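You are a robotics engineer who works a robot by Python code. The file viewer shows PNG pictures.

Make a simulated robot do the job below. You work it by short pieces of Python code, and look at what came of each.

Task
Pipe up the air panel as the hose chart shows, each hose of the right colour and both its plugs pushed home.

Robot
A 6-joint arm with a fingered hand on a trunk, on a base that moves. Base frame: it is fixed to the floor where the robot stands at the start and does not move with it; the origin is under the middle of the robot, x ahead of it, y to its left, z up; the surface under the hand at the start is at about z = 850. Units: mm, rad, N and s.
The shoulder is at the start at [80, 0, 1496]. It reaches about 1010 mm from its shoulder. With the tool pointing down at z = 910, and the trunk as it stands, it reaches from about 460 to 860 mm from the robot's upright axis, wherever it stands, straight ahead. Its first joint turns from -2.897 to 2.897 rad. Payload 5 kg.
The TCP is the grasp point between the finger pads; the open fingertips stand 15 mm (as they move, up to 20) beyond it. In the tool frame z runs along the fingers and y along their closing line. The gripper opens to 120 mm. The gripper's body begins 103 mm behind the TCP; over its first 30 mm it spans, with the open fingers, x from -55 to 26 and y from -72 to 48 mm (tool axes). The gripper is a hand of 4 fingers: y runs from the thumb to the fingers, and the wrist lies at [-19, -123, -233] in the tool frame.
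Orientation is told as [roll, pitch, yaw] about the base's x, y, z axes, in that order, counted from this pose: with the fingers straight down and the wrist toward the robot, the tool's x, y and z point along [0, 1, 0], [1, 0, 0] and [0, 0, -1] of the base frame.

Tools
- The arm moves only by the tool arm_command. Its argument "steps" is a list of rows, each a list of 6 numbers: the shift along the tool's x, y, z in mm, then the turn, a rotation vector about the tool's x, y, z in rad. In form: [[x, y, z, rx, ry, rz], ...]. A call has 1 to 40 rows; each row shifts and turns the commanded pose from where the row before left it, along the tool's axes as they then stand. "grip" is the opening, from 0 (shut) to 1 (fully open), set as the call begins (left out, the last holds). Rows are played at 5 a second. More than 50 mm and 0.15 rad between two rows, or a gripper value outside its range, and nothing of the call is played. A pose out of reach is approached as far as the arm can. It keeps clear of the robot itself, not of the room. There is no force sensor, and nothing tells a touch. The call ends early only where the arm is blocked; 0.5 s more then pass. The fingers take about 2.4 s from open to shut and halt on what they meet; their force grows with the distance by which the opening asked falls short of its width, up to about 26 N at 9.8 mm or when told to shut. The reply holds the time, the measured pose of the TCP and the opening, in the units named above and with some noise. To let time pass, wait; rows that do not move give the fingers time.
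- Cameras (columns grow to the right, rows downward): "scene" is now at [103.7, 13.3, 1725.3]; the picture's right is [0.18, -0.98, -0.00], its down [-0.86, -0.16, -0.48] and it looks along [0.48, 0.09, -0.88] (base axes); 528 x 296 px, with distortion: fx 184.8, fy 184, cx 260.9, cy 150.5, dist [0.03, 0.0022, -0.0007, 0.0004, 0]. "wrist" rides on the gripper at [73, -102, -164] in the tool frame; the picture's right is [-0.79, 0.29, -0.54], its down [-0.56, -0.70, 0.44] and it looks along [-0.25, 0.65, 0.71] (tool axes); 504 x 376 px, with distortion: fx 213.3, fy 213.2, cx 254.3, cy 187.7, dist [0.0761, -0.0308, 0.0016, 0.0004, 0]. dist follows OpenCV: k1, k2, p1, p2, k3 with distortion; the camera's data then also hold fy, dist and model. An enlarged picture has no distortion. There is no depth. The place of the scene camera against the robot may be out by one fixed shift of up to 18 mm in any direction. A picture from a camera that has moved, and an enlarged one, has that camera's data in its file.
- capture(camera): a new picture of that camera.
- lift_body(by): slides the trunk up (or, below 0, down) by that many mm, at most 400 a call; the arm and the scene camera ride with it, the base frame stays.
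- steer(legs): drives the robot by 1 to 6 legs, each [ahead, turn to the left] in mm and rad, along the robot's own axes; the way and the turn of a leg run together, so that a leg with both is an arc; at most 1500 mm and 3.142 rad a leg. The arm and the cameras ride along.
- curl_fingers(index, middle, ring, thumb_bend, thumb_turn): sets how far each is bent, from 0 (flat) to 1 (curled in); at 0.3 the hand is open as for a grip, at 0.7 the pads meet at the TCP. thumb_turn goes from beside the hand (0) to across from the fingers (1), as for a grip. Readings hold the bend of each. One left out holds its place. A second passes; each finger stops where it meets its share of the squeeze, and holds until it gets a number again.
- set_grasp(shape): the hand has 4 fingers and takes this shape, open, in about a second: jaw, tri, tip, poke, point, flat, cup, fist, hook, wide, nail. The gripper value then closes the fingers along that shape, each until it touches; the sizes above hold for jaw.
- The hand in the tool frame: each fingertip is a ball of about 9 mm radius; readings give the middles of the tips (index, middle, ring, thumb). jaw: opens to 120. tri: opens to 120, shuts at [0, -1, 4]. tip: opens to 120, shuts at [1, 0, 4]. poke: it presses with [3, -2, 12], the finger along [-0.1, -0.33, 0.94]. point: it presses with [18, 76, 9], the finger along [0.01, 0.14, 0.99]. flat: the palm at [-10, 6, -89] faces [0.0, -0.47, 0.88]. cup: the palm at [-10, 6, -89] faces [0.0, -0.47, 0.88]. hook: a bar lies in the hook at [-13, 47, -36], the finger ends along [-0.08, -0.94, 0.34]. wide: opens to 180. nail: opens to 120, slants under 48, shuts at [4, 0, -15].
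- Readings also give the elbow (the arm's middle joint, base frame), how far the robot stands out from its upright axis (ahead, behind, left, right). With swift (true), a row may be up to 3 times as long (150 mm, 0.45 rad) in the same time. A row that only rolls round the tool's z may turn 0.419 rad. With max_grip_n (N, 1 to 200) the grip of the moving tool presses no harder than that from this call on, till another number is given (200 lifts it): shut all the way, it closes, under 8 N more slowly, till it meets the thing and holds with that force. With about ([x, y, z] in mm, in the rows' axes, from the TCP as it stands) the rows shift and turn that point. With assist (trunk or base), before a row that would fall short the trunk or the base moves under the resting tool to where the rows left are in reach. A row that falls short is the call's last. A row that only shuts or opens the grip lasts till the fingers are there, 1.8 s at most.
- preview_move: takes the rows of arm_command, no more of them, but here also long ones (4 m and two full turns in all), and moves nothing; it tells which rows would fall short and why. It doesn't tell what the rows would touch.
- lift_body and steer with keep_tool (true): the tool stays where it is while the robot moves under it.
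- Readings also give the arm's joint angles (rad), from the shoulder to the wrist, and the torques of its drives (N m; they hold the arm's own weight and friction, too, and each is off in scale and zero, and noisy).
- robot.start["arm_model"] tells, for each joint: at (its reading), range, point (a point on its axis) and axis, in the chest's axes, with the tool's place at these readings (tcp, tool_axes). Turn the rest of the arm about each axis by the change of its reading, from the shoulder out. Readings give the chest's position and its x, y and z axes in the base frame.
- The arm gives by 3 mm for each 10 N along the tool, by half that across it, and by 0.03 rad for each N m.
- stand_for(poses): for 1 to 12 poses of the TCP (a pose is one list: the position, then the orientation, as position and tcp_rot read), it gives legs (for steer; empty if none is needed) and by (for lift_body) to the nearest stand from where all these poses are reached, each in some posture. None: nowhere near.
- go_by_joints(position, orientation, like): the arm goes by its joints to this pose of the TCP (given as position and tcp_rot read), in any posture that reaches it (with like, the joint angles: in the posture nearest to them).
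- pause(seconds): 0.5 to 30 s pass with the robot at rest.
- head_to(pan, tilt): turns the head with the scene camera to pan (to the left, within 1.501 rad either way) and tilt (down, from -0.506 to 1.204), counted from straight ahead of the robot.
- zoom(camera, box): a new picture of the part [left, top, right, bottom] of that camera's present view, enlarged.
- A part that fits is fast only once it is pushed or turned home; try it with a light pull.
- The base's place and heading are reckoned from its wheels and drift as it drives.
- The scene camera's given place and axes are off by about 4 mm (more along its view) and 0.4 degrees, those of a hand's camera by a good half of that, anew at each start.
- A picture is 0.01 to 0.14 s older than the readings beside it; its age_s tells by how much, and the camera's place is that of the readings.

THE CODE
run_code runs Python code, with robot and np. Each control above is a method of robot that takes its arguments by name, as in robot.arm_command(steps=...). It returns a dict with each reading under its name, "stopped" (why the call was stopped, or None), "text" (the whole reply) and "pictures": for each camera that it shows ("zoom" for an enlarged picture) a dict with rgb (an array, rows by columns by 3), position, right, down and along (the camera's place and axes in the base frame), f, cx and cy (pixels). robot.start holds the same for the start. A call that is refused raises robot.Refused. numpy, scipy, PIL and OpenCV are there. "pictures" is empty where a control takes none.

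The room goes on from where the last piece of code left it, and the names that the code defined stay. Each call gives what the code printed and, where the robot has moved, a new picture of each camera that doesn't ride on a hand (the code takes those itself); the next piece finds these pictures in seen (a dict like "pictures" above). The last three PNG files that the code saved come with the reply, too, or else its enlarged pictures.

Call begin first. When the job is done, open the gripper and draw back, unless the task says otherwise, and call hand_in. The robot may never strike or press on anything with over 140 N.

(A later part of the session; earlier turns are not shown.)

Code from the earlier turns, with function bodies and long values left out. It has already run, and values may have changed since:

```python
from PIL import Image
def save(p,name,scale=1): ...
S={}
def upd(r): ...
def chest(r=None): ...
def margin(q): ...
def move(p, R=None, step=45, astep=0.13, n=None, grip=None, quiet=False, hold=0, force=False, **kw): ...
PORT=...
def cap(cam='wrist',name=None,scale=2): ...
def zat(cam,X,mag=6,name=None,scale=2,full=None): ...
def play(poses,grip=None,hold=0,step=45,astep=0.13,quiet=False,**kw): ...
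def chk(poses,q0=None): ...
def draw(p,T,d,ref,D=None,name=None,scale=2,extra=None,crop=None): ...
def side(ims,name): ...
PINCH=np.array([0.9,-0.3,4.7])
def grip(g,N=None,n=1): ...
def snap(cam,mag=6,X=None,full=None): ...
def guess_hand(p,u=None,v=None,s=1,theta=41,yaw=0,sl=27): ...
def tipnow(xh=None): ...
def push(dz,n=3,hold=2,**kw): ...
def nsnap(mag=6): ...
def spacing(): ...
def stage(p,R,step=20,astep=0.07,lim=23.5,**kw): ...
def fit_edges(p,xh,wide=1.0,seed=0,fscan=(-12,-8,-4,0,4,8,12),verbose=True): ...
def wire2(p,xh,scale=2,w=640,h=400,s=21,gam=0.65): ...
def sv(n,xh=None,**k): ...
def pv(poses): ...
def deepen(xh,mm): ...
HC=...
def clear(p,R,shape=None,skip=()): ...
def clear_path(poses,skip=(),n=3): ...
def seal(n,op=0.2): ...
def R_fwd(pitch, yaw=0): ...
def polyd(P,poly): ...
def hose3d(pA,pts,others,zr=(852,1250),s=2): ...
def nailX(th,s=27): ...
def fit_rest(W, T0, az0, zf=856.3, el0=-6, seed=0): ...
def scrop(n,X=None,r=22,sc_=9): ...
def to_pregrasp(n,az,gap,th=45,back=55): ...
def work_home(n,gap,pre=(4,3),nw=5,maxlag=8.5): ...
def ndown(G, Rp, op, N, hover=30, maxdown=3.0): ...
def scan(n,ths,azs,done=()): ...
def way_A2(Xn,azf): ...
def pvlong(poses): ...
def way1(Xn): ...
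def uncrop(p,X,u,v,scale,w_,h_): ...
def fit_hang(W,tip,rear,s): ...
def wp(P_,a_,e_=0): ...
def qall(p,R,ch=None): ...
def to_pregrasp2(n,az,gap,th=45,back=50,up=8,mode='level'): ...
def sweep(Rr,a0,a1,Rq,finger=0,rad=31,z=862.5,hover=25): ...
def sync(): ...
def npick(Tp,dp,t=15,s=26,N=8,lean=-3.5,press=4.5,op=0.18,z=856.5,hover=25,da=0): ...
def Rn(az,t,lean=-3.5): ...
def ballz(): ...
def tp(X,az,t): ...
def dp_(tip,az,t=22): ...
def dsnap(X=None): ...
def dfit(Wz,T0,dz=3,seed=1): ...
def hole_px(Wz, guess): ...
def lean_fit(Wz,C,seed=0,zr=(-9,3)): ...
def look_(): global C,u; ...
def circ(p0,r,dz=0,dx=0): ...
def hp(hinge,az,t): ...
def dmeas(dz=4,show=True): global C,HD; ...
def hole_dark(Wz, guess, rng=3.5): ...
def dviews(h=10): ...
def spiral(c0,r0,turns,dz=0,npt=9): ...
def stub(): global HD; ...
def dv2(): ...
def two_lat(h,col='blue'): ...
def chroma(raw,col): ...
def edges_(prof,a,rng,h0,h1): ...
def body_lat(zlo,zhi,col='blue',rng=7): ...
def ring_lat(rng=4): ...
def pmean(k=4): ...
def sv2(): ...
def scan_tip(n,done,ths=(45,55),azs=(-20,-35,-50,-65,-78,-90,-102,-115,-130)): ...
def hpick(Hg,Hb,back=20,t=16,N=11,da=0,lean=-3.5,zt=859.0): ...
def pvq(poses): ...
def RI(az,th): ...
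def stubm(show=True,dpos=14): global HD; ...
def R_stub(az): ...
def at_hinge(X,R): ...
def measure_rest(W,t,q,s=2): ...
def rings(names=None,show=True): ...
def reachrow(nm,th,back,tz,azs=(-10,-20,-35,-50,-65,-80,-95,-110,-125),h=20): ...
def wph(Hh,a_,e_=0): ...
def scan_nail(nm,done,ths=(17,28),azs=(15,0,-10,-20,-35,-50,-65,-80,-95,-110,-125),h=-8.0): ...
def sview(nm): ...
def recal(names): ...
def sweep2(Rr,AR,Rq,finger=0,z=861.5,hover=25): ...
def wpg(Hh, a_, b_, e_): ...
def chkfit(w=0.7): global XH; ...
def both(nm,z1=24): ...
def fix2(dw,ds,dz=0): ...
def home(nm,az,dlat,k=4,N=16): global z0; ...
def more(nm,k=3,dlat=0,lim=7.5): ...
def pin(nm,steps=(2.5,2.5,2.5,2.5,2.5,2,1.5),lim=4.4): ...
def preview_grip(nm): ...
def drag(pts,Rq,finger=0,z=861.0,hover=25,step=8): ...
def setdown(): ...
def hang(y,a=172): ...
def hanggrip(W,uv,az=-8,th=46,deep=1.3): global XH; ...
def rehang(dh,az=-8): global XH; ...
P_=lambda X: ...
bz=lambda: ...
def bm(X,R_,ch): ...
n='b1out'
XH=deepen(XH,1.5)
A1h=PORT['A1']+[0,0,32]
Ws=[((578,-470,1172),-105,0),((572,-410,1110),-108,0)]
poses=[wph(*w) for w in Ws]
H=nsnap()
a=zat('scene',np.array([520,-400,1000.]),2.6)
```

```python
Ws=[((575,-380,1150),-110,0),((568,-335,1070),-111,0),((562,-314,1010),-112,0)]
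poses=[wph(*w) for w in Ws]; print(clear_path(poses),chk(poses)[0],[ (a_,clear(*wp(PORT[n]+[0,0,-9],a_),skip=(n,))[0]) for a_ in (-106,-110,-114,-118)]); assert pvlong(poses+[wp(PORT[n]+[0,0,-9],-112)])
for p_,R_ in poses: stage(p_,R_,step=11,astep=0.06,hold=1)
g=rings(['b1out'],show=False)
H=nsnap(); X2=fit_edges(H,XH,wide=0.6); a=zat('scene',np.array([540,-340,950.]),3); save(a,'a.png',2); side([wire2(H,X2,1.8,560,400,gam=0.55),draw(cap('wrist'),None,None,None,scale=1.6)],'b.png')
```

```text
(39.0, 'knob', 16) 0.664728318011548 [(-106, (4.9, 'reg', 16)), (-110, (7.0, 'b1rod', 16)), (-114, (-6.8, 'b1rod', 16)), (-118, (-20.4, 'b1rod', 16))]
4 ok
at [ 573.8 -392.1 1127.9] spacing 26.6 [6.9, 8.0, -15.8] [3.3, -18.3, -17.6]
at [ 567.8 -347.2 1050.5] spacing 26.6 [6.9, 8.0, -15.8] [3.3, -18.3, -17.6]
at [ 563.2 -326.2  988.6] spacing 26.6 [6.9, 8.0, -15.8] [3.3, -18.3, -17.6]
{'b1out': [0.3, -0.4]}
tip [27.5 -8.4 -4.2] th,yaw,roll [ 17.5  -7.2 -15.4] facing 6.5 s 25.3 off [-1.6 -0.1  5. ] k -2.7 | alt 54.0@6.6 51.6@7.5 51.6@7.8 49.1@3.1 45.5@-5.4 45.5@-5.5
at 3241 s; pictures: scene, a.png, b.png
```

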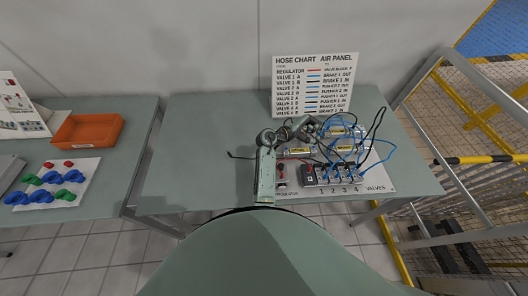

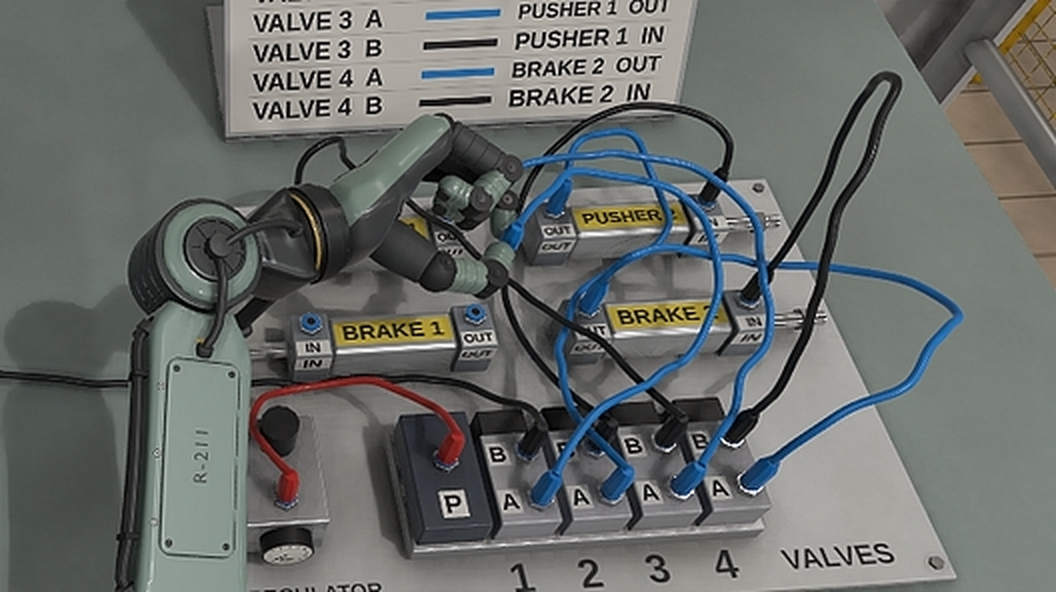

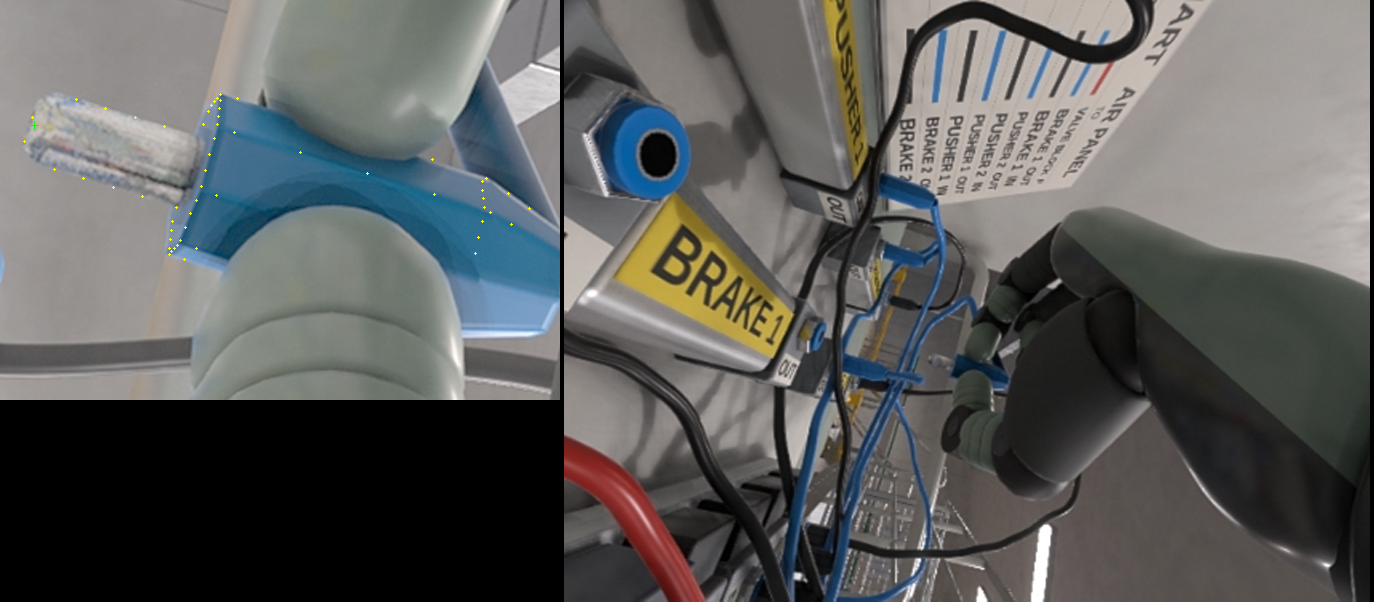

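```python
XH=deepen(X2,2.0); print(XH, HC)
for e_ in (0,-6,-10):
    print(e_,' | '.join('%d:%.0f %s'%(a_,*clear(*wp(PORT[n]+[0,0,-9],a_,e_),skip=(n,))[0][:2]) for a_ in (-45,-55,-62,-68,-100,-104,-108,-112,-116,-130,-138,-145)))
for a_,e_ in ((-108,0),(-108,-8),(-138,-6)):
    p_,R_=wp(PORT[n]+[0,0,-9],a_,e_); print(a_,e_,'cam',p_+R_@np.array([73,-102,-164.]))
```

```text
[26.983 -7.467 -2.516  0.305 -0.125 -0.269] [[ -42.   35.  -42.    9.]
 [ -15.   35.  -35.    9.]
 [ -14.   10.  -34.    9.]
 [ -38.   10.  -42.    9.]
 [ -48.   40.  -80.   12.]
 [  15.   37.  -80.   12.]
 [   8.  -52. -110.   21.]
 [ -40.  -20. -120.   20.]
 [ -10.  -45. -155.   35.]
 [ -42.  -70. -160.   20.]
 [  75. -106. -172.   22.]
 [  30. -118. -205.   10.]
 [ -19. -123. -233.   45.]
 [ -19. -165. -289.   55.]]
0 -45:-8 port P | -55:-19 valves | -62:-4 valves | -68:3 reg | -100:-16 reg | -104:-2 reg | -108:10 b1 | -112:1 b1rod | -116:-13 b1rod | -130:2 b1rod | -138:9 b1 | -145:-14 p1rod
-6 -45:-9 valves | -55:-19 valves | -62:-5 valves | -68:3 reg | -100:-16 reg | -104:-2 reg | -108:10 b1 | -112:7 b1rod | -116:-2 b1rod | -130:8 b1rod | -138:9 b1 | -145:-2 p1rod
-10 -45:-4 valves | -55:-10 valves | -62:-2 valves | -68:7 reg | -100:-10 knob | -104:1 reg | -108:10 b1 | -112:10 b1 | -116:10 b1rod | -130:9 b1 | -138:9 b1 | -145:9 b1
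-108 0 cam [ 521.601 -121.468  890.525]
-108 -8 cam [ 521.405 -122.071  913.954]
-138 -6 cam [ 620.95  -127.932  908.109]
at 3241 s; pictures: none, as the robot has not moved
```

```python
AZ,E_=-108.5,-4
print(clear(*wp(PORT[n]+[0,0,-9],AZ,E_),skip=(n,)))
p_,R_=wp(PORT[n]+[0,0,32],AZ,E_); stage(p_+(S['pc']-S['p'])*0.5,R_,step=8,astep=0.04,hold=1)
p_,R_=wp(PORT[n]+[0,0,11],AZ,E_); stage(p_+(S['pc']-S['p'])*0.8,R_,step=6,astep=0.04,hold=2)
ims=both(n,z1=36); print('tip rel',tipnow()[0]-PORT[n],tipnow()[1],S['lats']); side(ims+[draw(cap('wrist'),None,None,None,scale=1.3)],'a.png')
```

```text
[(9.9, 'b1', 4), (12.7, 'reg', 16), (14.7, 'b1rod', 16)]
at [ 559.9 -323.7  965. ] spacing 26.6 [6.9, 8.0, -15.8] [3.3, -18.3, -17.6]
at [ 557.9 -322.2  942.5] spacing 26.6 [6.9, 8.0, -15.8] [3.3, -18.3, -17.6]
tip rel [-1.765  1.119 10.898] [ 0.023  0.068 -0.997] [[-0.982 -0.19 ]
 [-0.565 -0.825]]
at 3244 s; pictures: scene, a.png
```

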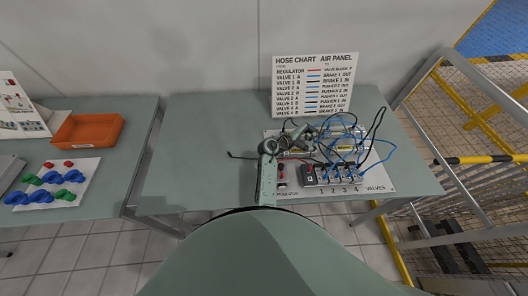

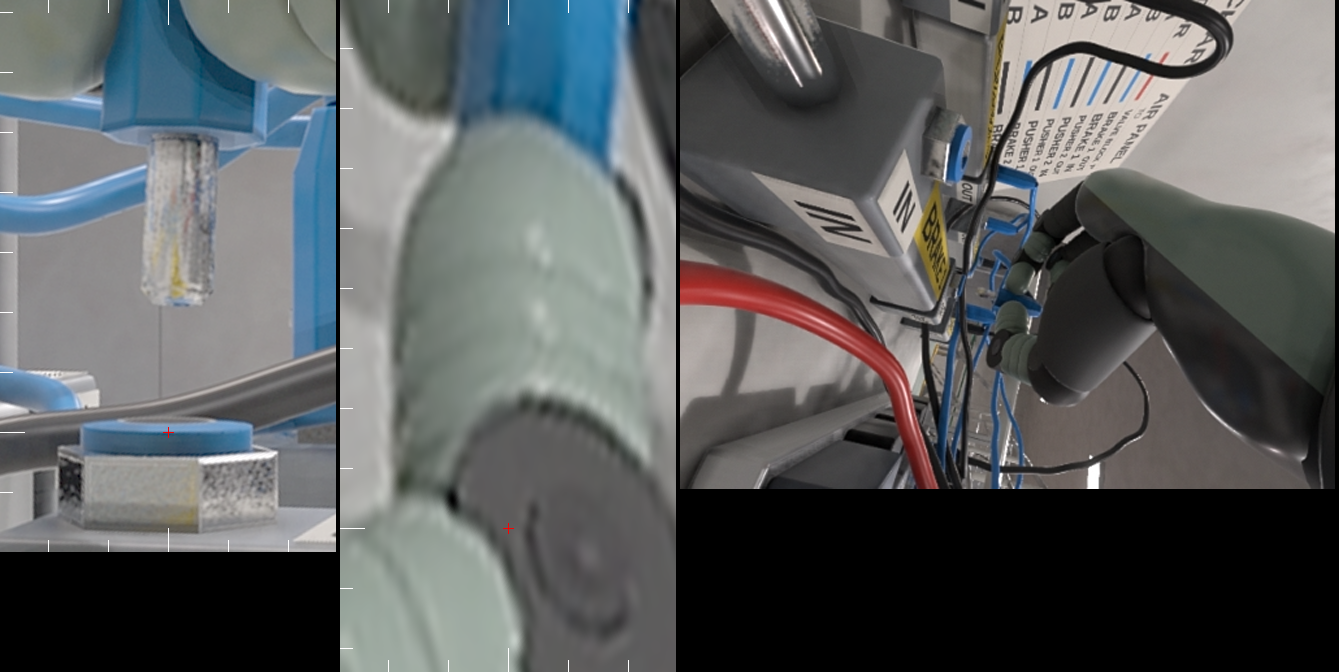

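```python
fix2(0.9,0.6,6.0); ims=both(n,z1=30); print('tip rel',pmean(3)+S['R']@XH[:3]-PORT[n]); side(ims,'a.png')
```

```text
off [-0.895 -0.114]
tip rel [-0.465  1.119  5.098]
at 3246 s; pictures: scene, a.png
```

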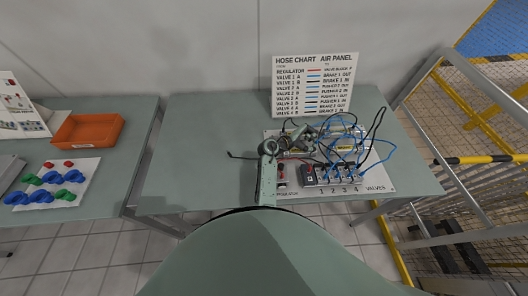

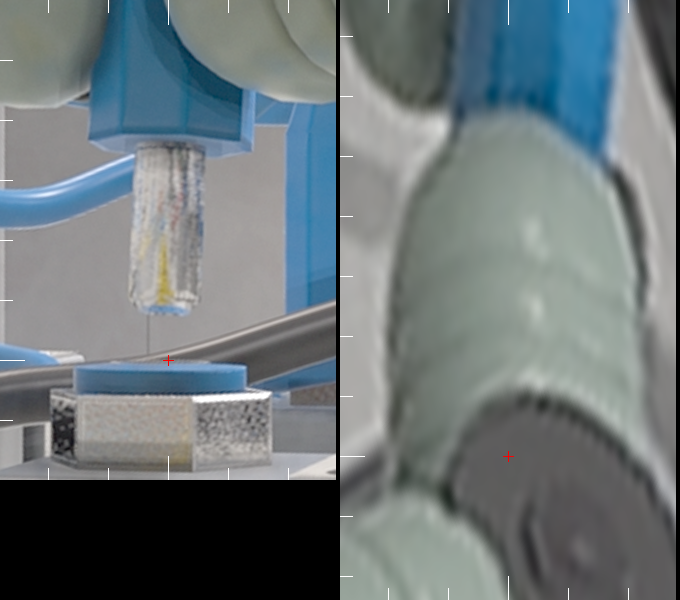

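```python
l0=pmean(3)[2]-S['pc'][2]; print('l0',l0); ims=[]
for i,dz in enumerate((2.5,2.5,2.5,2.5,2.0,2.0)):
    if i>=3: move(S['pc']+[0.2,0.55,0],quiet=True)
    push(dz,n=2,hold=1); ims.append(sv(n,None,lat_r=9))
    if spacing()<23.5 or S['p'][2]-S['pc'][2]-l0>3.8: break
side(ims,'a.png'); print(spacing())
```

```text
l0 0.7890983705360668
p [ 558.9 -323.7  934.6] lag [-1.076 -1.123  1.189] [6.9, 8.0, -15.8] [3.3, -18.3, -17.6] tq 14.08 10.18 
p [ 559.3 -323.8  930.8] lag [-0.676 -1.223 -0.111] [6.9, 8.0, -15.8] [3.3, -18.3, -17.6] tq 15.32 10.67 
p [ 558.  -324.   928.5] lag [-1.976 -1.423  0.089] [6.9, 8.0, -15.8] [2.4, -16.5, -16.5] tq 13.77 10.04 
p [ 558.7 -322.8  927.4] lag [-1.476 -0.773  1.489] [4.9, 8.2, -14.4] [1.3, -17.5, -17.3] tq 13.0 9.25 
p [ 559.  -322.5  926.4] lag [-1.376 -1.023  2.489] [4.9, 8.2, -14.4] [1.3, -17.5, -17.3] tq 11.94 8.33 
p [ 560.5 -322.8  922.7] lag [-0.076 -1.873  0.789] [4.9, 8.2, -14.4] [1.8, -16.8, -16.4] tq 12.5 8.8 
25.270734061360386
at 3253 s; pictures: scene, a.png
```

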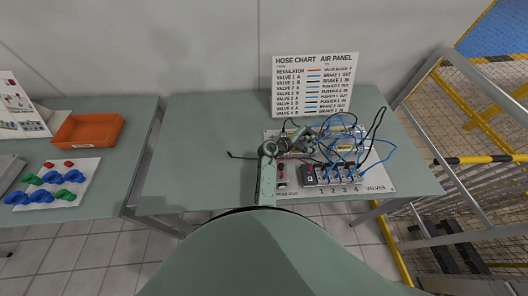

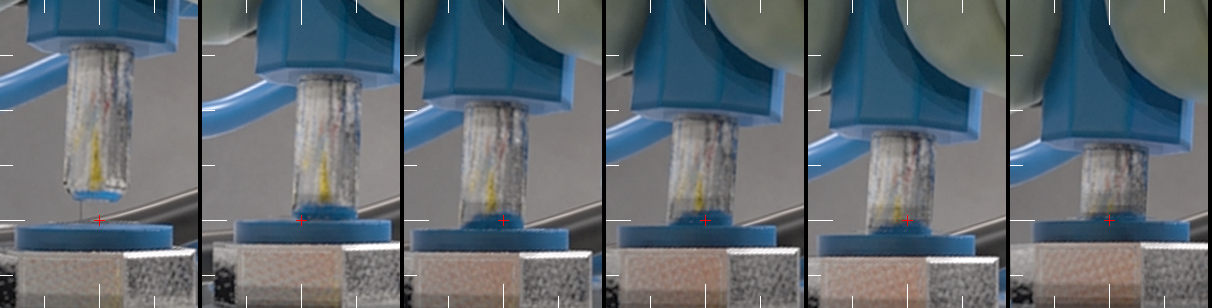

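```python
ims=[]
for i,dz in enumerate((1.5,1.5,1.2)):
    push(dz,n=2,hold=1); ims.append(sv(n,None,lat_r=11)); print(clear(S['p'],S['R'],skip=(n,))[:2])
    if spacing()<23.5 or S['p'][2]-S['pc'][2]-l0>3.6: break
side(ims,'a.png'); print(spacing())
```

```text
p [ 560.1 -322.5  923.2] lag [-0.476 -1.573  2.789] [6.0, 7.6, -13.7] [1.8, -16.8, -16.4] tq 11.92 7.24 
[(10.4, 'b1', 4), (12.8, 'reg', 16)]
p [ 559.7 -321.8  920.6] lag [-0.876 -0.873  1.689] [6.0, 7.6, -13.7] [1.1, -16.9, -16.1] tq 10.21 6.86 
[(8.1, 'b1', 4), (12.3, 'reg', 16)]
p [ 560.2 -321.3  920.1] lag [-0.376 -0.373  2.389] [6.0, 7.6, -13.7] [1.1, -17.5, -16.8] tq 10.6 6.46 
[(7.5, 'b1', 4), (12.8, 'reg', 16)]
25.761017060667463
at 3255 s; pictures: scene, a.png
```

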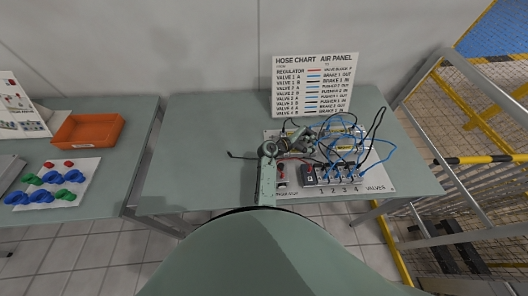

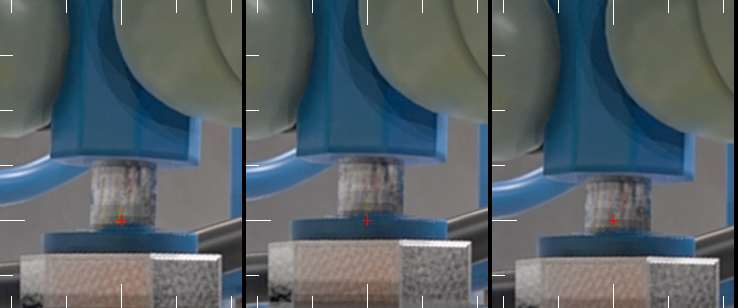

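```python
push(-1.6,n=1,hold=1); grip(0.17,10,1); a0=sv(n,None,z1=42,lat_r=20,ppm=8)
AZ=-98; to_pregrasp2(n,np.radians(AZ),5.4); side([a0]+preview_grip(n),'a.png'); print(S['r']['fingertips'])
```

```text
p [ 559.9 -321.5  920.3] lag [-0.676 -0.573  0.989] [6.0, 7.6, -13.7] [1.1, -17.5, -16.8] tq 11.57 8.24 
grip 0.17 w 22.4 [4.0, 20.0, -14.5] [3.1, -20.0, -15.8]
(8.7, 'b1', 4) [(19.3, 'b1', 0), (18.2, 'b1', 0), (12.7, 'b1', 0)]
5 ok
grip 0.2 w 23.5 [1.6, 20.9, 5.0] [0.3, -21.9, 3.1]
servo left [-0.941 -0.046 -0.533] [-0.     0.001 -0.001] its 1
[[1.6, 20.9, 5.0], [-11.5, -4.4, -55.2], [-33.1, -8.2, -65.5], [0.3, -21.9, 3.1]]
at 3267 s; pictures: scene, a.png
```

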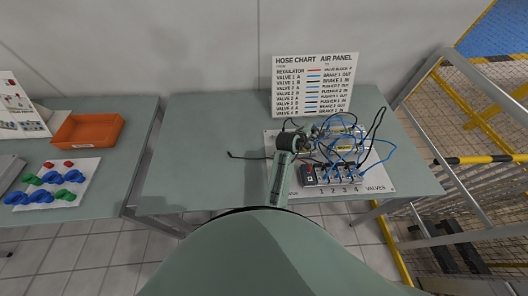

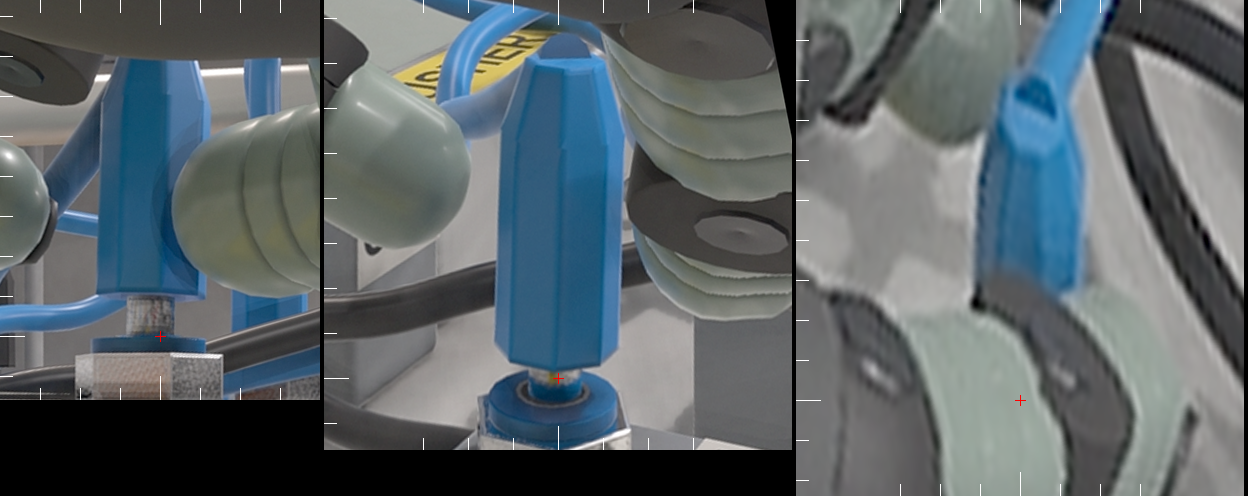

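```python
home(n,AZ,1.3)
```

```text
grip 0 w 9.4 [2.4, 11.9, 5.6] [0.7, -13.9, 2.7]
spacing 26.0
p [ 560.4 -310.6  931.9] lag [ 0.167 -3.565  2.612] [2.4, 11.9, 5.6] [0.7, -13.9, 2.7] tq 10.87 6.88 
p [ 560.  -309.   931.5] lag [-0.233 -1.965  5.212] [2.4, 11.9, 5.6] [0.5, -13.9, 3.0] tq 7.13 5.57 
p [ 558.3 -308.   931.2] lag [-0.795 -1.593  6.412] [3.1, 12.9, 5.3] [1.6, -13.6, 3.3] tq 7.29 4.82 
p [ 559.9 -309.2  927.7] lag [ 0.805 -2.793  4.412] [3.1, 12.9, 5.3] [0.4, -13.3, 3.1] tq 7.83 5.39 
p [ 558.8 -308.8  927.5] lag [-0.295 -2.393  5.712] [3.1, 12.9, 5.3] [2.3, -13.3, 2.6] tq 8.94 6.37 
p [ 559.3 -309.   927. ] lag [ 0.205 -2.593  6.712] [3.1, 12.9, 5.3] [2.3, -13.3, 2.6] tq 8.88 4.91 
travel 5.9 26.350901312858355
at 3281 s; pictures: scene, a.png
```

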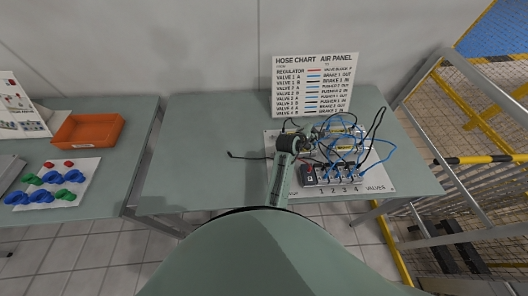

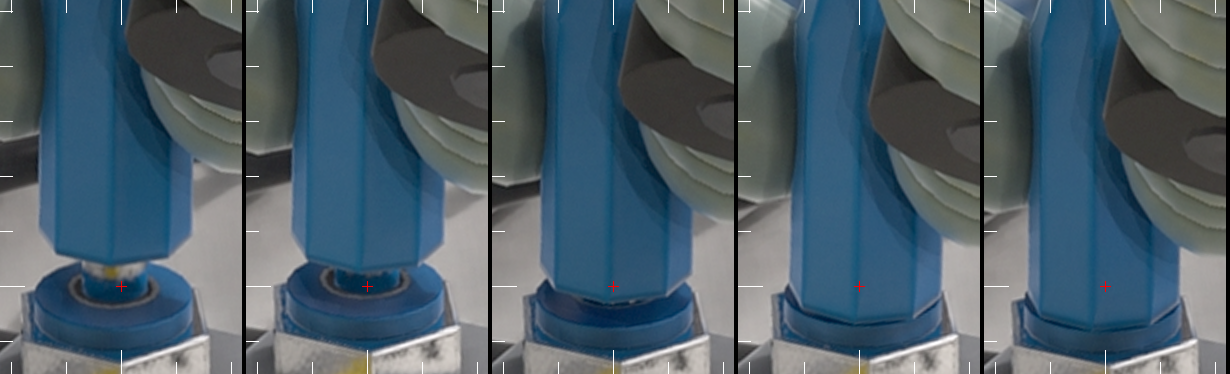

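```python
move(S['pc']+[0,-1.5,0],quiet=True); more(n,2); im0=np.array(Image.open('a.png'))
ims=seal(n,op=0.17); side([im0]+ims,'a.png')
```

```text
p [ 558.6 -308.5  925.4] lag [-0.495 -0.593  6.612] [3.1, 12.9, 5.3] [1.6, -12.4, 1.6] tq 5.03 3.62 
p [ 558.8 -308.6  925.1] lag [-0.295 -0.693  7.812] [3.1, 12.9, 5.3] [1.6, -12.4, 1.6] tq 4.92 3.53 
travel 7.8 25.61308259464292
p [ 558.6 -309.8  927.1] lag [-0.495 -1.893  0.   ] [3.9, 12.6, 4.4] [4.2, -14.0, 3.4] tq 12.31 9.64 
p [ 558.5 -309.8  927.1] lag [-0.595 -1.893 -2.5  ] [1.9, 11.8, 5.3] [3.6, -14.4, 2.9] tq 15.89 12.51 
p [ 558.6 -309.6  926.8] lag [-0.495 -1.693 -1.3  ] [1.9, 11.8, 5.3] [3.6, -14.4, 2.9] tq 14.84 11.57 
p [ 558.5 -309.5  925.5] lag [-0.595 -1.593  4.4  ] [1.9, 11.8, 5.3] [1.6, -15.0, 2.3] tq 8.5 5.92 
p [ 558.6 -309.7  925.7] lag [-0.495 -1.793  0.7  ] [1.9, 11.8, 5.3] [1.6, -15.0, 2.3] tq 11.13 8.36 
grip 0.17 w 20.8 [0.8, 18.8, 4.5] [1.0, -20.3, 4.0]
at 3293 s; pictures: scene, a.png
```

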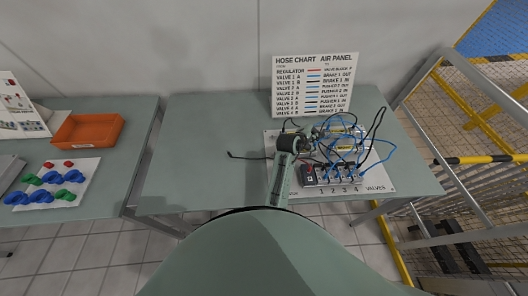

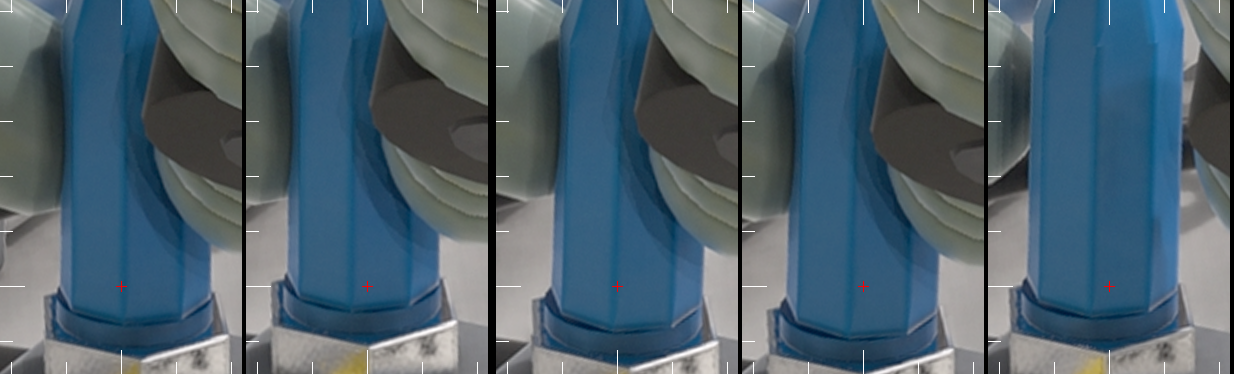

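```python
z=S['Rc'][:,2]; move(S['pc']-z*22,step=6,quiet=True); move(S['pc']-z*25,step=12,quiet=True); move(S['pc']-z*20+[0,0,60],step=20)
poses=[(np.array([590,-150,1090.]),Rn(75,-15)),(np.array([620,-60,1060.]),Rn(60,0))]; print(clear_path(poses),chk(poses)[0]); assert pvlong(poses); play(poses,step=25,astep=0.1,hold=2)
W=snap('wrist',2,np.array([515,-170,880.])); save(W,'b.png',2); a=zat('scene',np.array([540,-260,920.]),3); save(a,'a.png',2); print(W['position'])
```

```text
at [ 562.2 -259.9 1031.3] err [-3.703  1.015 -0.97 ] [ 0.002 -0.002  0.003] w 18.9 margin 0.44
(100.3, 'port b1out', 0) 0.061097396379435676
3 ok
at [ 618.1  -59.4 1061.6] err [-1.9  0.6  1.6] [-0.001 -0.003 -0.002] w 18.9 q [0.037, 0.408, 0.0, 2.169, -0.339, -1.911, 0.276]
[ 557.728   61.567 1219.716]
at 3299 s; pictures: scene, b.png, a.png
```

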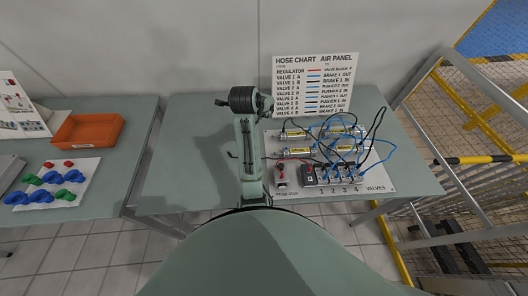

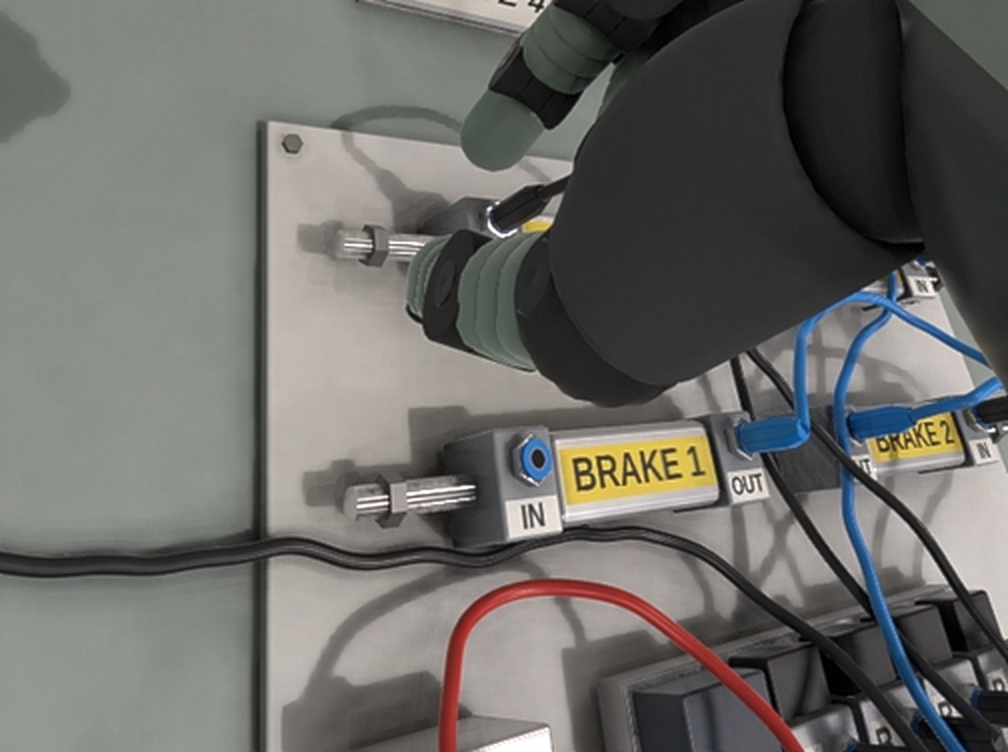

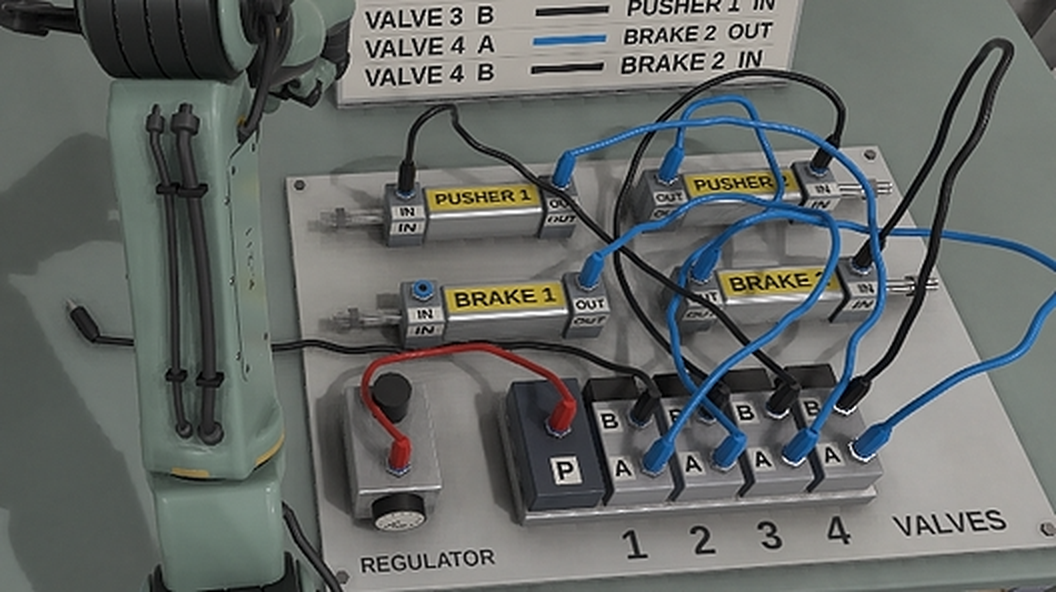

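```python
n='b1in'
scan_nail(n,[],ths=(17,22,28),azs=(-50,-65,-80,-90,-100,-110,-120,-130,-140))
cp,cR=chest()
for bx in (-1,-60,-120):
  for z_ in (1280,1350,1420):
    ch=(np.array([bx,0,z_]),cR); f=lambda pr:(lambda q:'%.2f'%max(margin(k) for k in q) if q else '--')(qall(*pr,ch)); Rg=RI(-100,45)
    print(bx,z_,'pick',[bm((603,88,859),Rn(28,t_),ch) for t_ in (20,25)],'port',f(wp(PORT[n]+[0,0,-8],-110)),'home',f((PORT[n]+[0,0,14]-Rg@PINCH,Rg)),'w',[f(wph(H_,-120)) for H_ in ((590,50,1020),(560,-70,1180),(520,-380,1330))])
```

```text
nail b1in [] 17 -50:-15 reg | -65:-5 knob | -80:16 b1 | -90:16 b1 | -100:16 b1 | -110:16 b1 | -120:16 b1 | -130:16 b1 | -140:10 p1in
nail b1in [] 22 -50:-9 reg | -65:2 knob | -80:16 b1 | -90:16 b1 | -100:16 b1 | -110:16 b1 | -120:16 b1 | -130:16 b1 | -140:10 p1in
nail b1in [] 28 -50:8 reg | -65:11 knob | -80:17 b1 | -90:17 b1 | -100:17 b1 | -110:17 b1 | -120:17 b1 | -130:17 b1 | -140:12 p1in
-1 1280 pick ['0.24', '0.32'] port 0.56 home 0.40 w ['0.04', '0.20', '0.38']
-1 1350 pick ['0.40', '0.48'] port 0.60 home 0.55 w ['0.05', '0.19', '0.44']
-1 1420 pick ['0.56', '0.64'] port 0.64 home 0.69 w ['0.07', '0.20', '0.51']
-60 1280 pick ['0.31', '0.38'] port 0.59 home 0.45 w ['0.09', '0.22', '0.43']
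-60 1350 pick ['0.46', '0.54'] port 0.63 home 0.60 w ['0.11', '0.22', '0.49']
-60 1420 pick ['0.62', '0.69'] port 0.67 home 0.74 w ['0.15', '0.23', '0.55']
-120 1280 pick ['0.39', '0.46'] port 0.62 home 0.51 w ['0.15', '0.24', '0.49']
-120 1350 pick ['0.54', '0.61'] port 0.66 home 0.65 w ['0.19', '0.25', '0.53']
-120 1420 pick ['0.69', '0.76'] port 0.70 home 0.79 w ['--', '0.27', '0.58']
at 3299 s; pictures: none, as the robot has not moved
```

```python
move(np.array([610,20,1020.]),Rn(45,10),step=20,quiet=True)
r=upd(robot.steer(legs=[[-100,0]],keep_tool=True)); print(r['stopped']); sync(); S['Rc']=S['R'].copy(); recal(['b1in'])
upd(robot.set_grasp(shape='nail')); grip(0.18,10,0)
Rv=Rn(28,8); pv_=np.array([603,88,930.])-Rv[:,0]*28; print(clear_path([(pv_,Rv)]),chk([(pv_,Rv)])[0]); assert pv([(pv_,Rv)]); move(pv_,Rv,step=20,astep=0.08,hold=2)
W=snap('wrist',2.5,np.array([600,85,856.])); save(W,'b.png',2)
```

```text
None
{'b1in': [-1.0, -0.1]}
drift [-1.162 -0.046]
grip 0.18 w 23.0 [3.7, 20.5, -15.0] [3.3, -21.2, -16.9]
(78.4, 'table', 4) 0.26420784696878474
at [578.5  74.  925. ] err [-0.018 -0.983 -1.103] [ 0.001 -0.003  0.001] w 23.0 margin 0.26
at 3309 s; pictures: scene, a.png, b.png
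```

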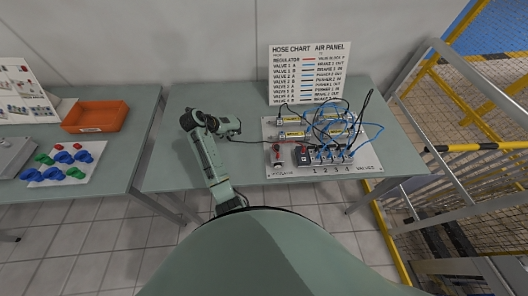

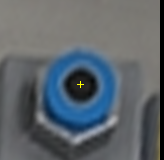

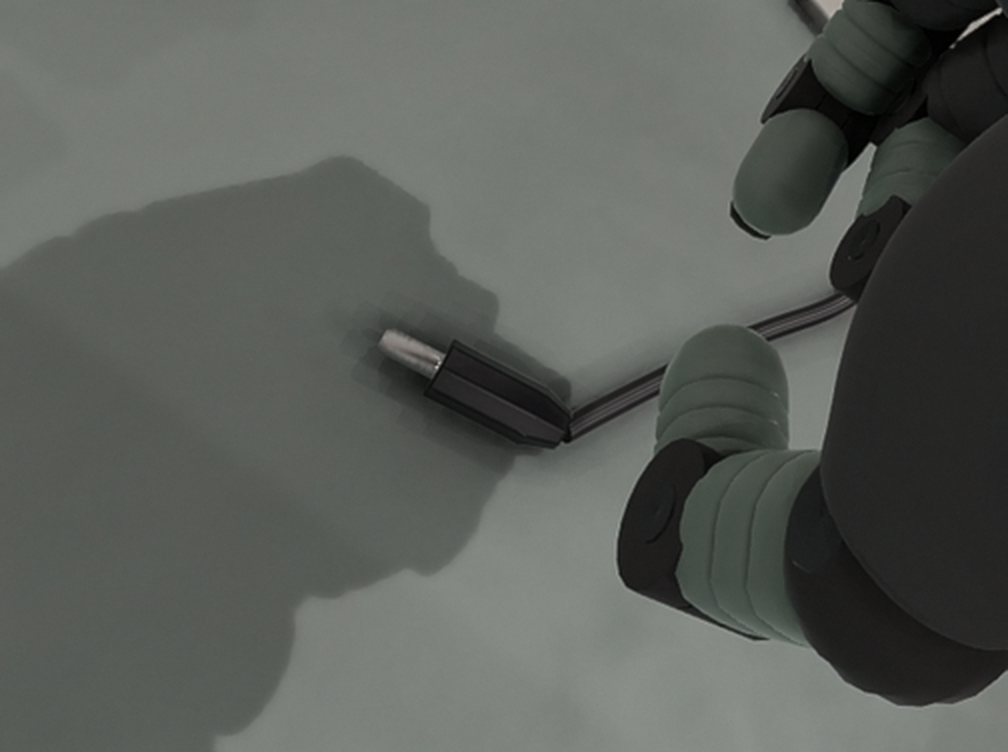

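```python
Tp,dp,im=measure_rest(W,(381,340),(568,427))
assert abs(np.degrees(np.arctan2(dp[1],dp[0]))-28)<12
XH,H=npick(Tp,dp,t=22,s=26,N=10,op=0.18); side([im,wire2(H,XH,1.8,560,400,gam=0.5)],'a.png'); print(H['k'])
```

```text
len 46.4
T [623.138 100.295 856.459] az 26.8 el 0.7 score 93.9
grip 0.18 w 23.0 [3.7, 20.5, -15.0] [3.3, -21.2, -16.9]
servo left [-0.046  0.975 -0.105] [-0.004  0.002 -0.004] its 2
down [-0.754  2.625  4.905] lag 6.7 tips z [863.735 862.345]
grip 0 w 8.2 [4.9, 11.2, -14.7] [3.5, -16.2, -17.5]
spacing 27.6
lifted, spacing 27.1
tip [22.9 -4.8 -1.6] th,yaw,roll [22.9 -5.4  1.3] facing 2.1 s 23.5 off [-2.3 -0.3  5.3] k -0.6 | alt 61.0@2.1 60.8@3.0 60.8@3.0 55.8@3.5 53.1@5.9 47.2@7.7
0.9942027247940142
at 3322 s; pictures: scene, a.png
```

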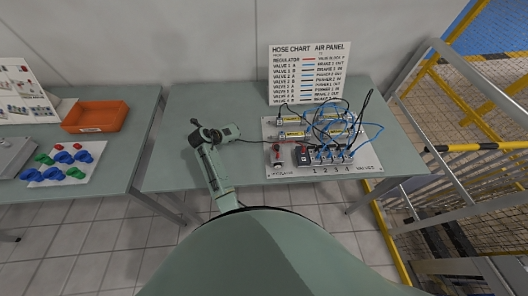

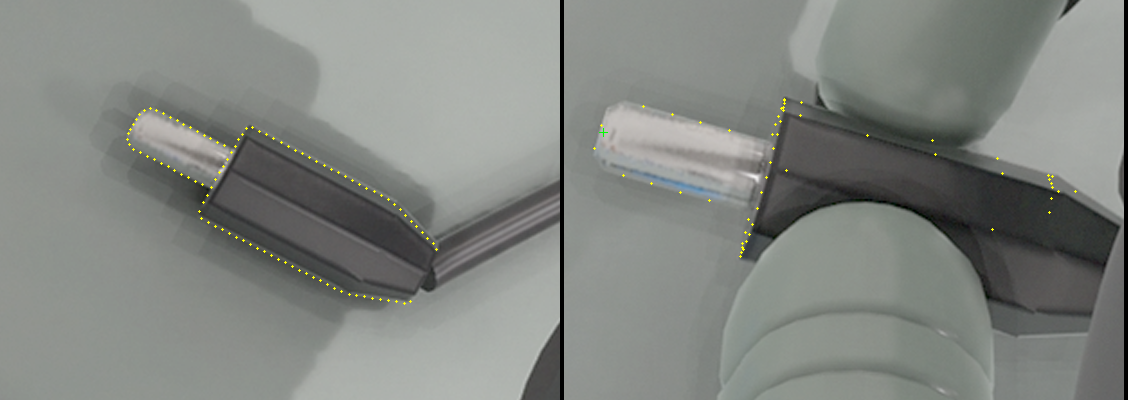

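```python
XH=deepen(XH,1.0); B1h=PORT['B1']+[0,0,32]
Ws=[((578,70,925),-130,-85),((570,55,960),-108,-75),((565,30,1020),-105,-45),((555,-15,1100),-105,-15),((540,-90,1210),-105,0)]
poses=[wph(*w) for w in Ws]; print([round(np.linalg.norm(np.array(w[0])-B1h)) for w in Ws],clear_path(poses),chk(poses)[0]); assert pvlong(poses)
for p_,R_ in poses: stage(p_,R_,step=12,astep=0.06,hold=1)
H=nsnap(); a=zat('scene',np.array([540,-200,1000.]),2.4); save(a,'a.png',2); side([wire2(H,XH,1.8,560,400,gam=0.5),draw(nsnap(1.5),None,None,None,scale=1.1)],'b.png')
```

```text
[407, 390, 372, 354, 359] (28.4, 'table', 4) 0.25129311773415397
9 ok
at [592.2  87.7 916.2] spacing 27.1 [4.9, 11.2, -14.7] [2.4, -15.7, -17.3]
at [575.2  75.5 946.3] spacing 27.1 [4.9, 11.2, -14.7] [2.4, -15.7, -17.3]
at [568.6  41.  996.9] spacing 27.1 [4.9, 11.2, -14.7] [2.4, -15.7, -17.3]
at [ 555.5  -16.5 1075.4] spacing 27.1 [4.9, 11.2, -14.7] [2.4, -15.7, -17.3]
at [ 537.8 -100.1 1185.5] spacing 28.1 [6.1, 10.8, -13.8] [2.8, -16.9, -17.3]
at 3333 s; pictures: scene, a.png, b.png
```

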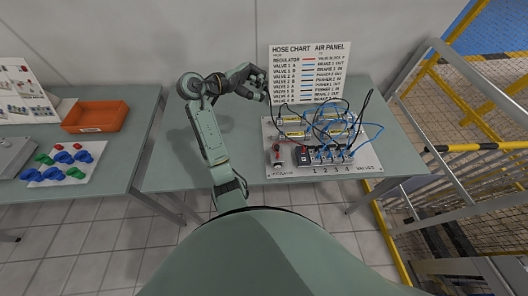

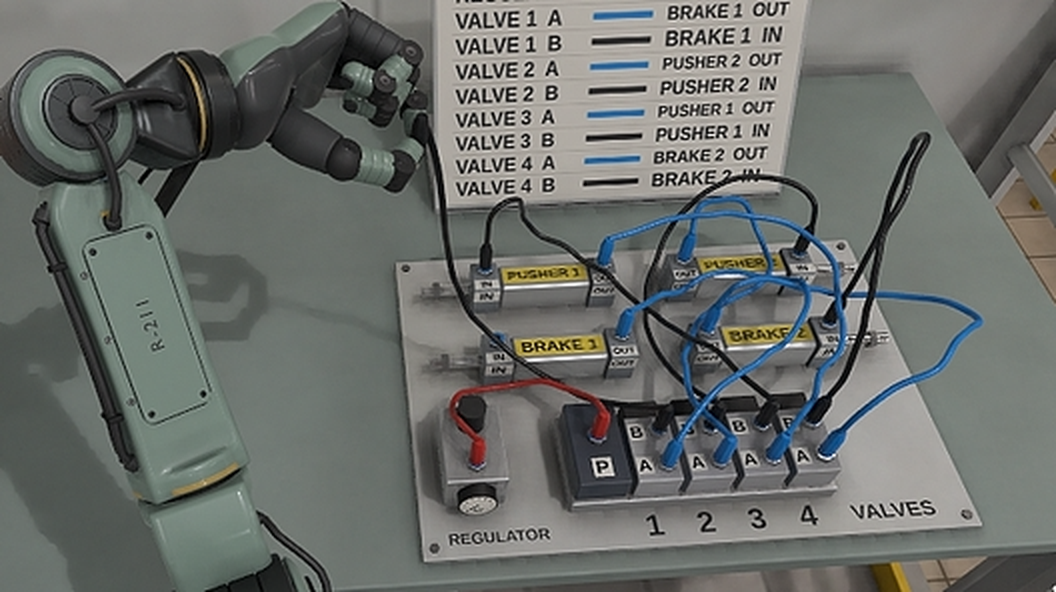

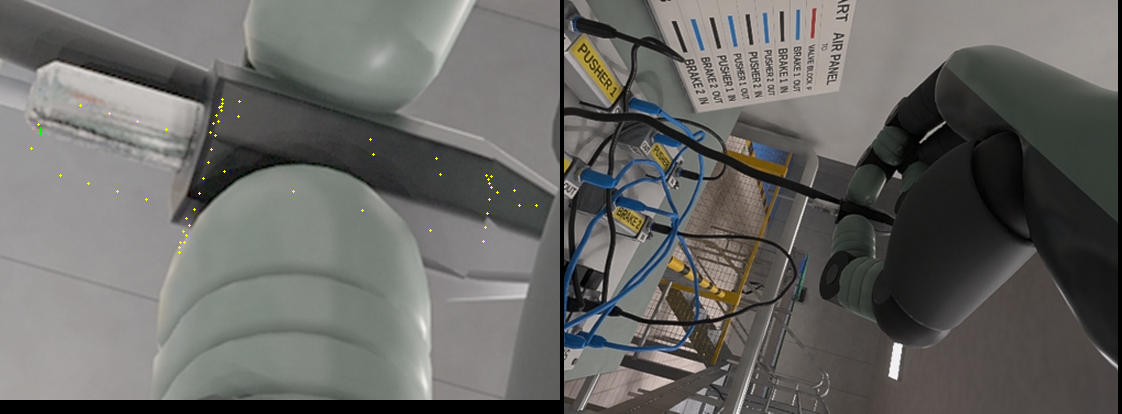

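```python
H=nsnap(); XH=fit_edges(H,guess_hand(H,theta=19,yaw=-5,sl=23.5)+np.r_[-2,0,5,0,0,0],wide=1.0); im1=wire2(H,XH,1.8,560,400,gam=0.5)
Ws=[((540,-170,1310),-105,0),((530,-300,1340),-105,0)]
poses=[wph(*w) for w in Ws]; print([round(np.linalg.norm(np.array(w[0])-B1h)) for w in Ws],clear_path(poses),chk(poses)[0]); assert pvlong(poses)
for p_,R_ in poses: stage(p_,R_,step=14,astep=0.06,hold=1)
H=nsnap(); a=zat('scene',np.array([520,-300,1050.]),2.2); save(a,'a.png',2); side([im1,wire2(H,XH,1.8,560,400,gam=0.5)],'b.png')
```

```text
tip [25.9 -4.  -5.1] th,yaw,roll [23.3 -2.   5. ] facing -0.1 s 23.8 off [-0.5 -0.1  1.1] k 1.8 | alt 48.9@-0.1 48.9@-0.1 48.8@-0.1 48.4@-0.9 45.8@-1.9 45.5@2.2
[403, 405] (251.3, 'knob', 4) 0.31692147435387374
4 ok
at [ 538.3 -185.6 1287.9] spacing 28.1 [6.1, 10.8, -13.8] [2.8, -16.9, -17.3]
at [ 529.5 -314.8 1315.1] spacing 28.1 [6.1, 10.8, -13.8] [2.8, -16.9, -17.3]
at 3339 s; pictures: scene, a.png, b.png
```

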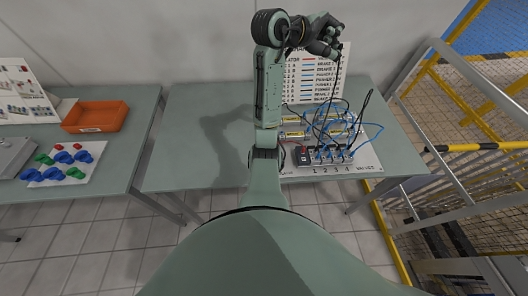

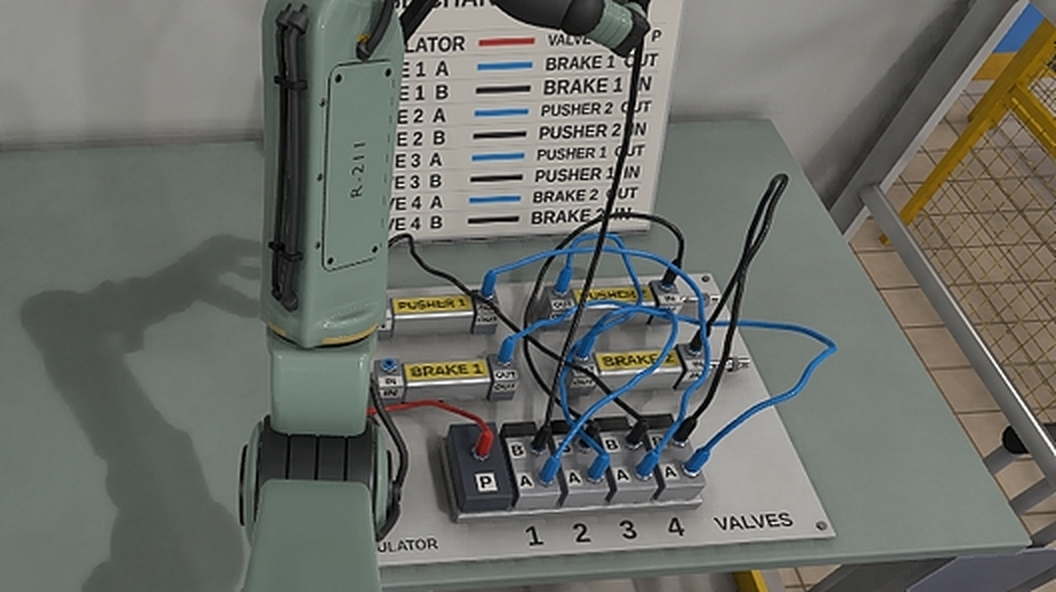

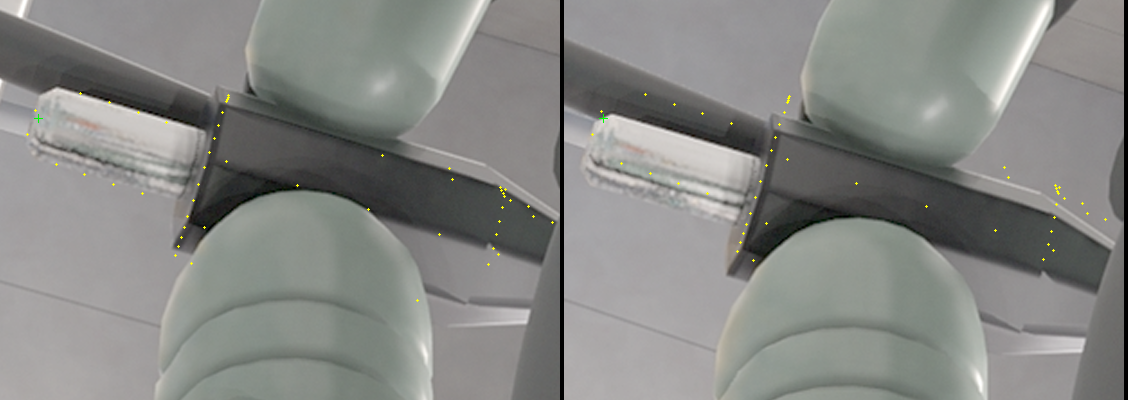

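```python
Ws=[((560,-395,1260),-105,0),((575,-400,1160),-100,0),((572,-300,1100),-96,0),((569,-200,1070),-95,0)]
poses=[wph(*w) for w in Ws]; print([round(np.linalg.norm(np.array(w[0])-B1h)) for w in Ws],clear_path(poses),chk(poses)[0]); assert pvlong(poses)
for p_,R_ in poses: stage(p_,R_,step=12,astep=0.06,hold=1)
H=nsnap(); X2=fit_edges(H,XH,wide=0.8); a=zat('scene',np.array([520,-300,980.]),2.8); save(a,'a.png',2); side([wire2(H,X2,1.8,560,400,gam=0.5),draw(cap('wrist'),None,None,None,scale=1.5)],'b.png')
```

```text
[348, 271, 206, 213] (108.7, 'port p1in', 2) 0.45149191884387974
5 ok
at [ 559.7 -410.8 1235.6] spacing 28.1 [6.1, 10.8, -13.8] [2.8, -16.9, -17.3]
at [ 574.1 -417.7 1136.7] spacing 28.1 [6.1, 10.8, -13.8] [2.8, -16.9, -17.3]
at [ 574.1 -314.8 1076.1] spacing 28.1 [6.1, 10.8, -13.8] [2.8, -16.9, -17.3]
at [ 569.2 -215.4 1047. ] spacing 28.1 [6.1, 10.8, -13.8] [2.8, -16.9, -17.3]
tip [24.7 -5.5 -2.4] th,yaw,roll [23.2 -5.3  0.7] facing 1.6 s 23.9 off [-1.6 -0.3  3.8] k -0.4 | alt 61.1@1.7 56.0@-1.5 56.0@-1.5 56.0@-1.6 53.1@-6.7 49.6@4.1
at 3348 s; pictures: scene, a.png, b.png
```

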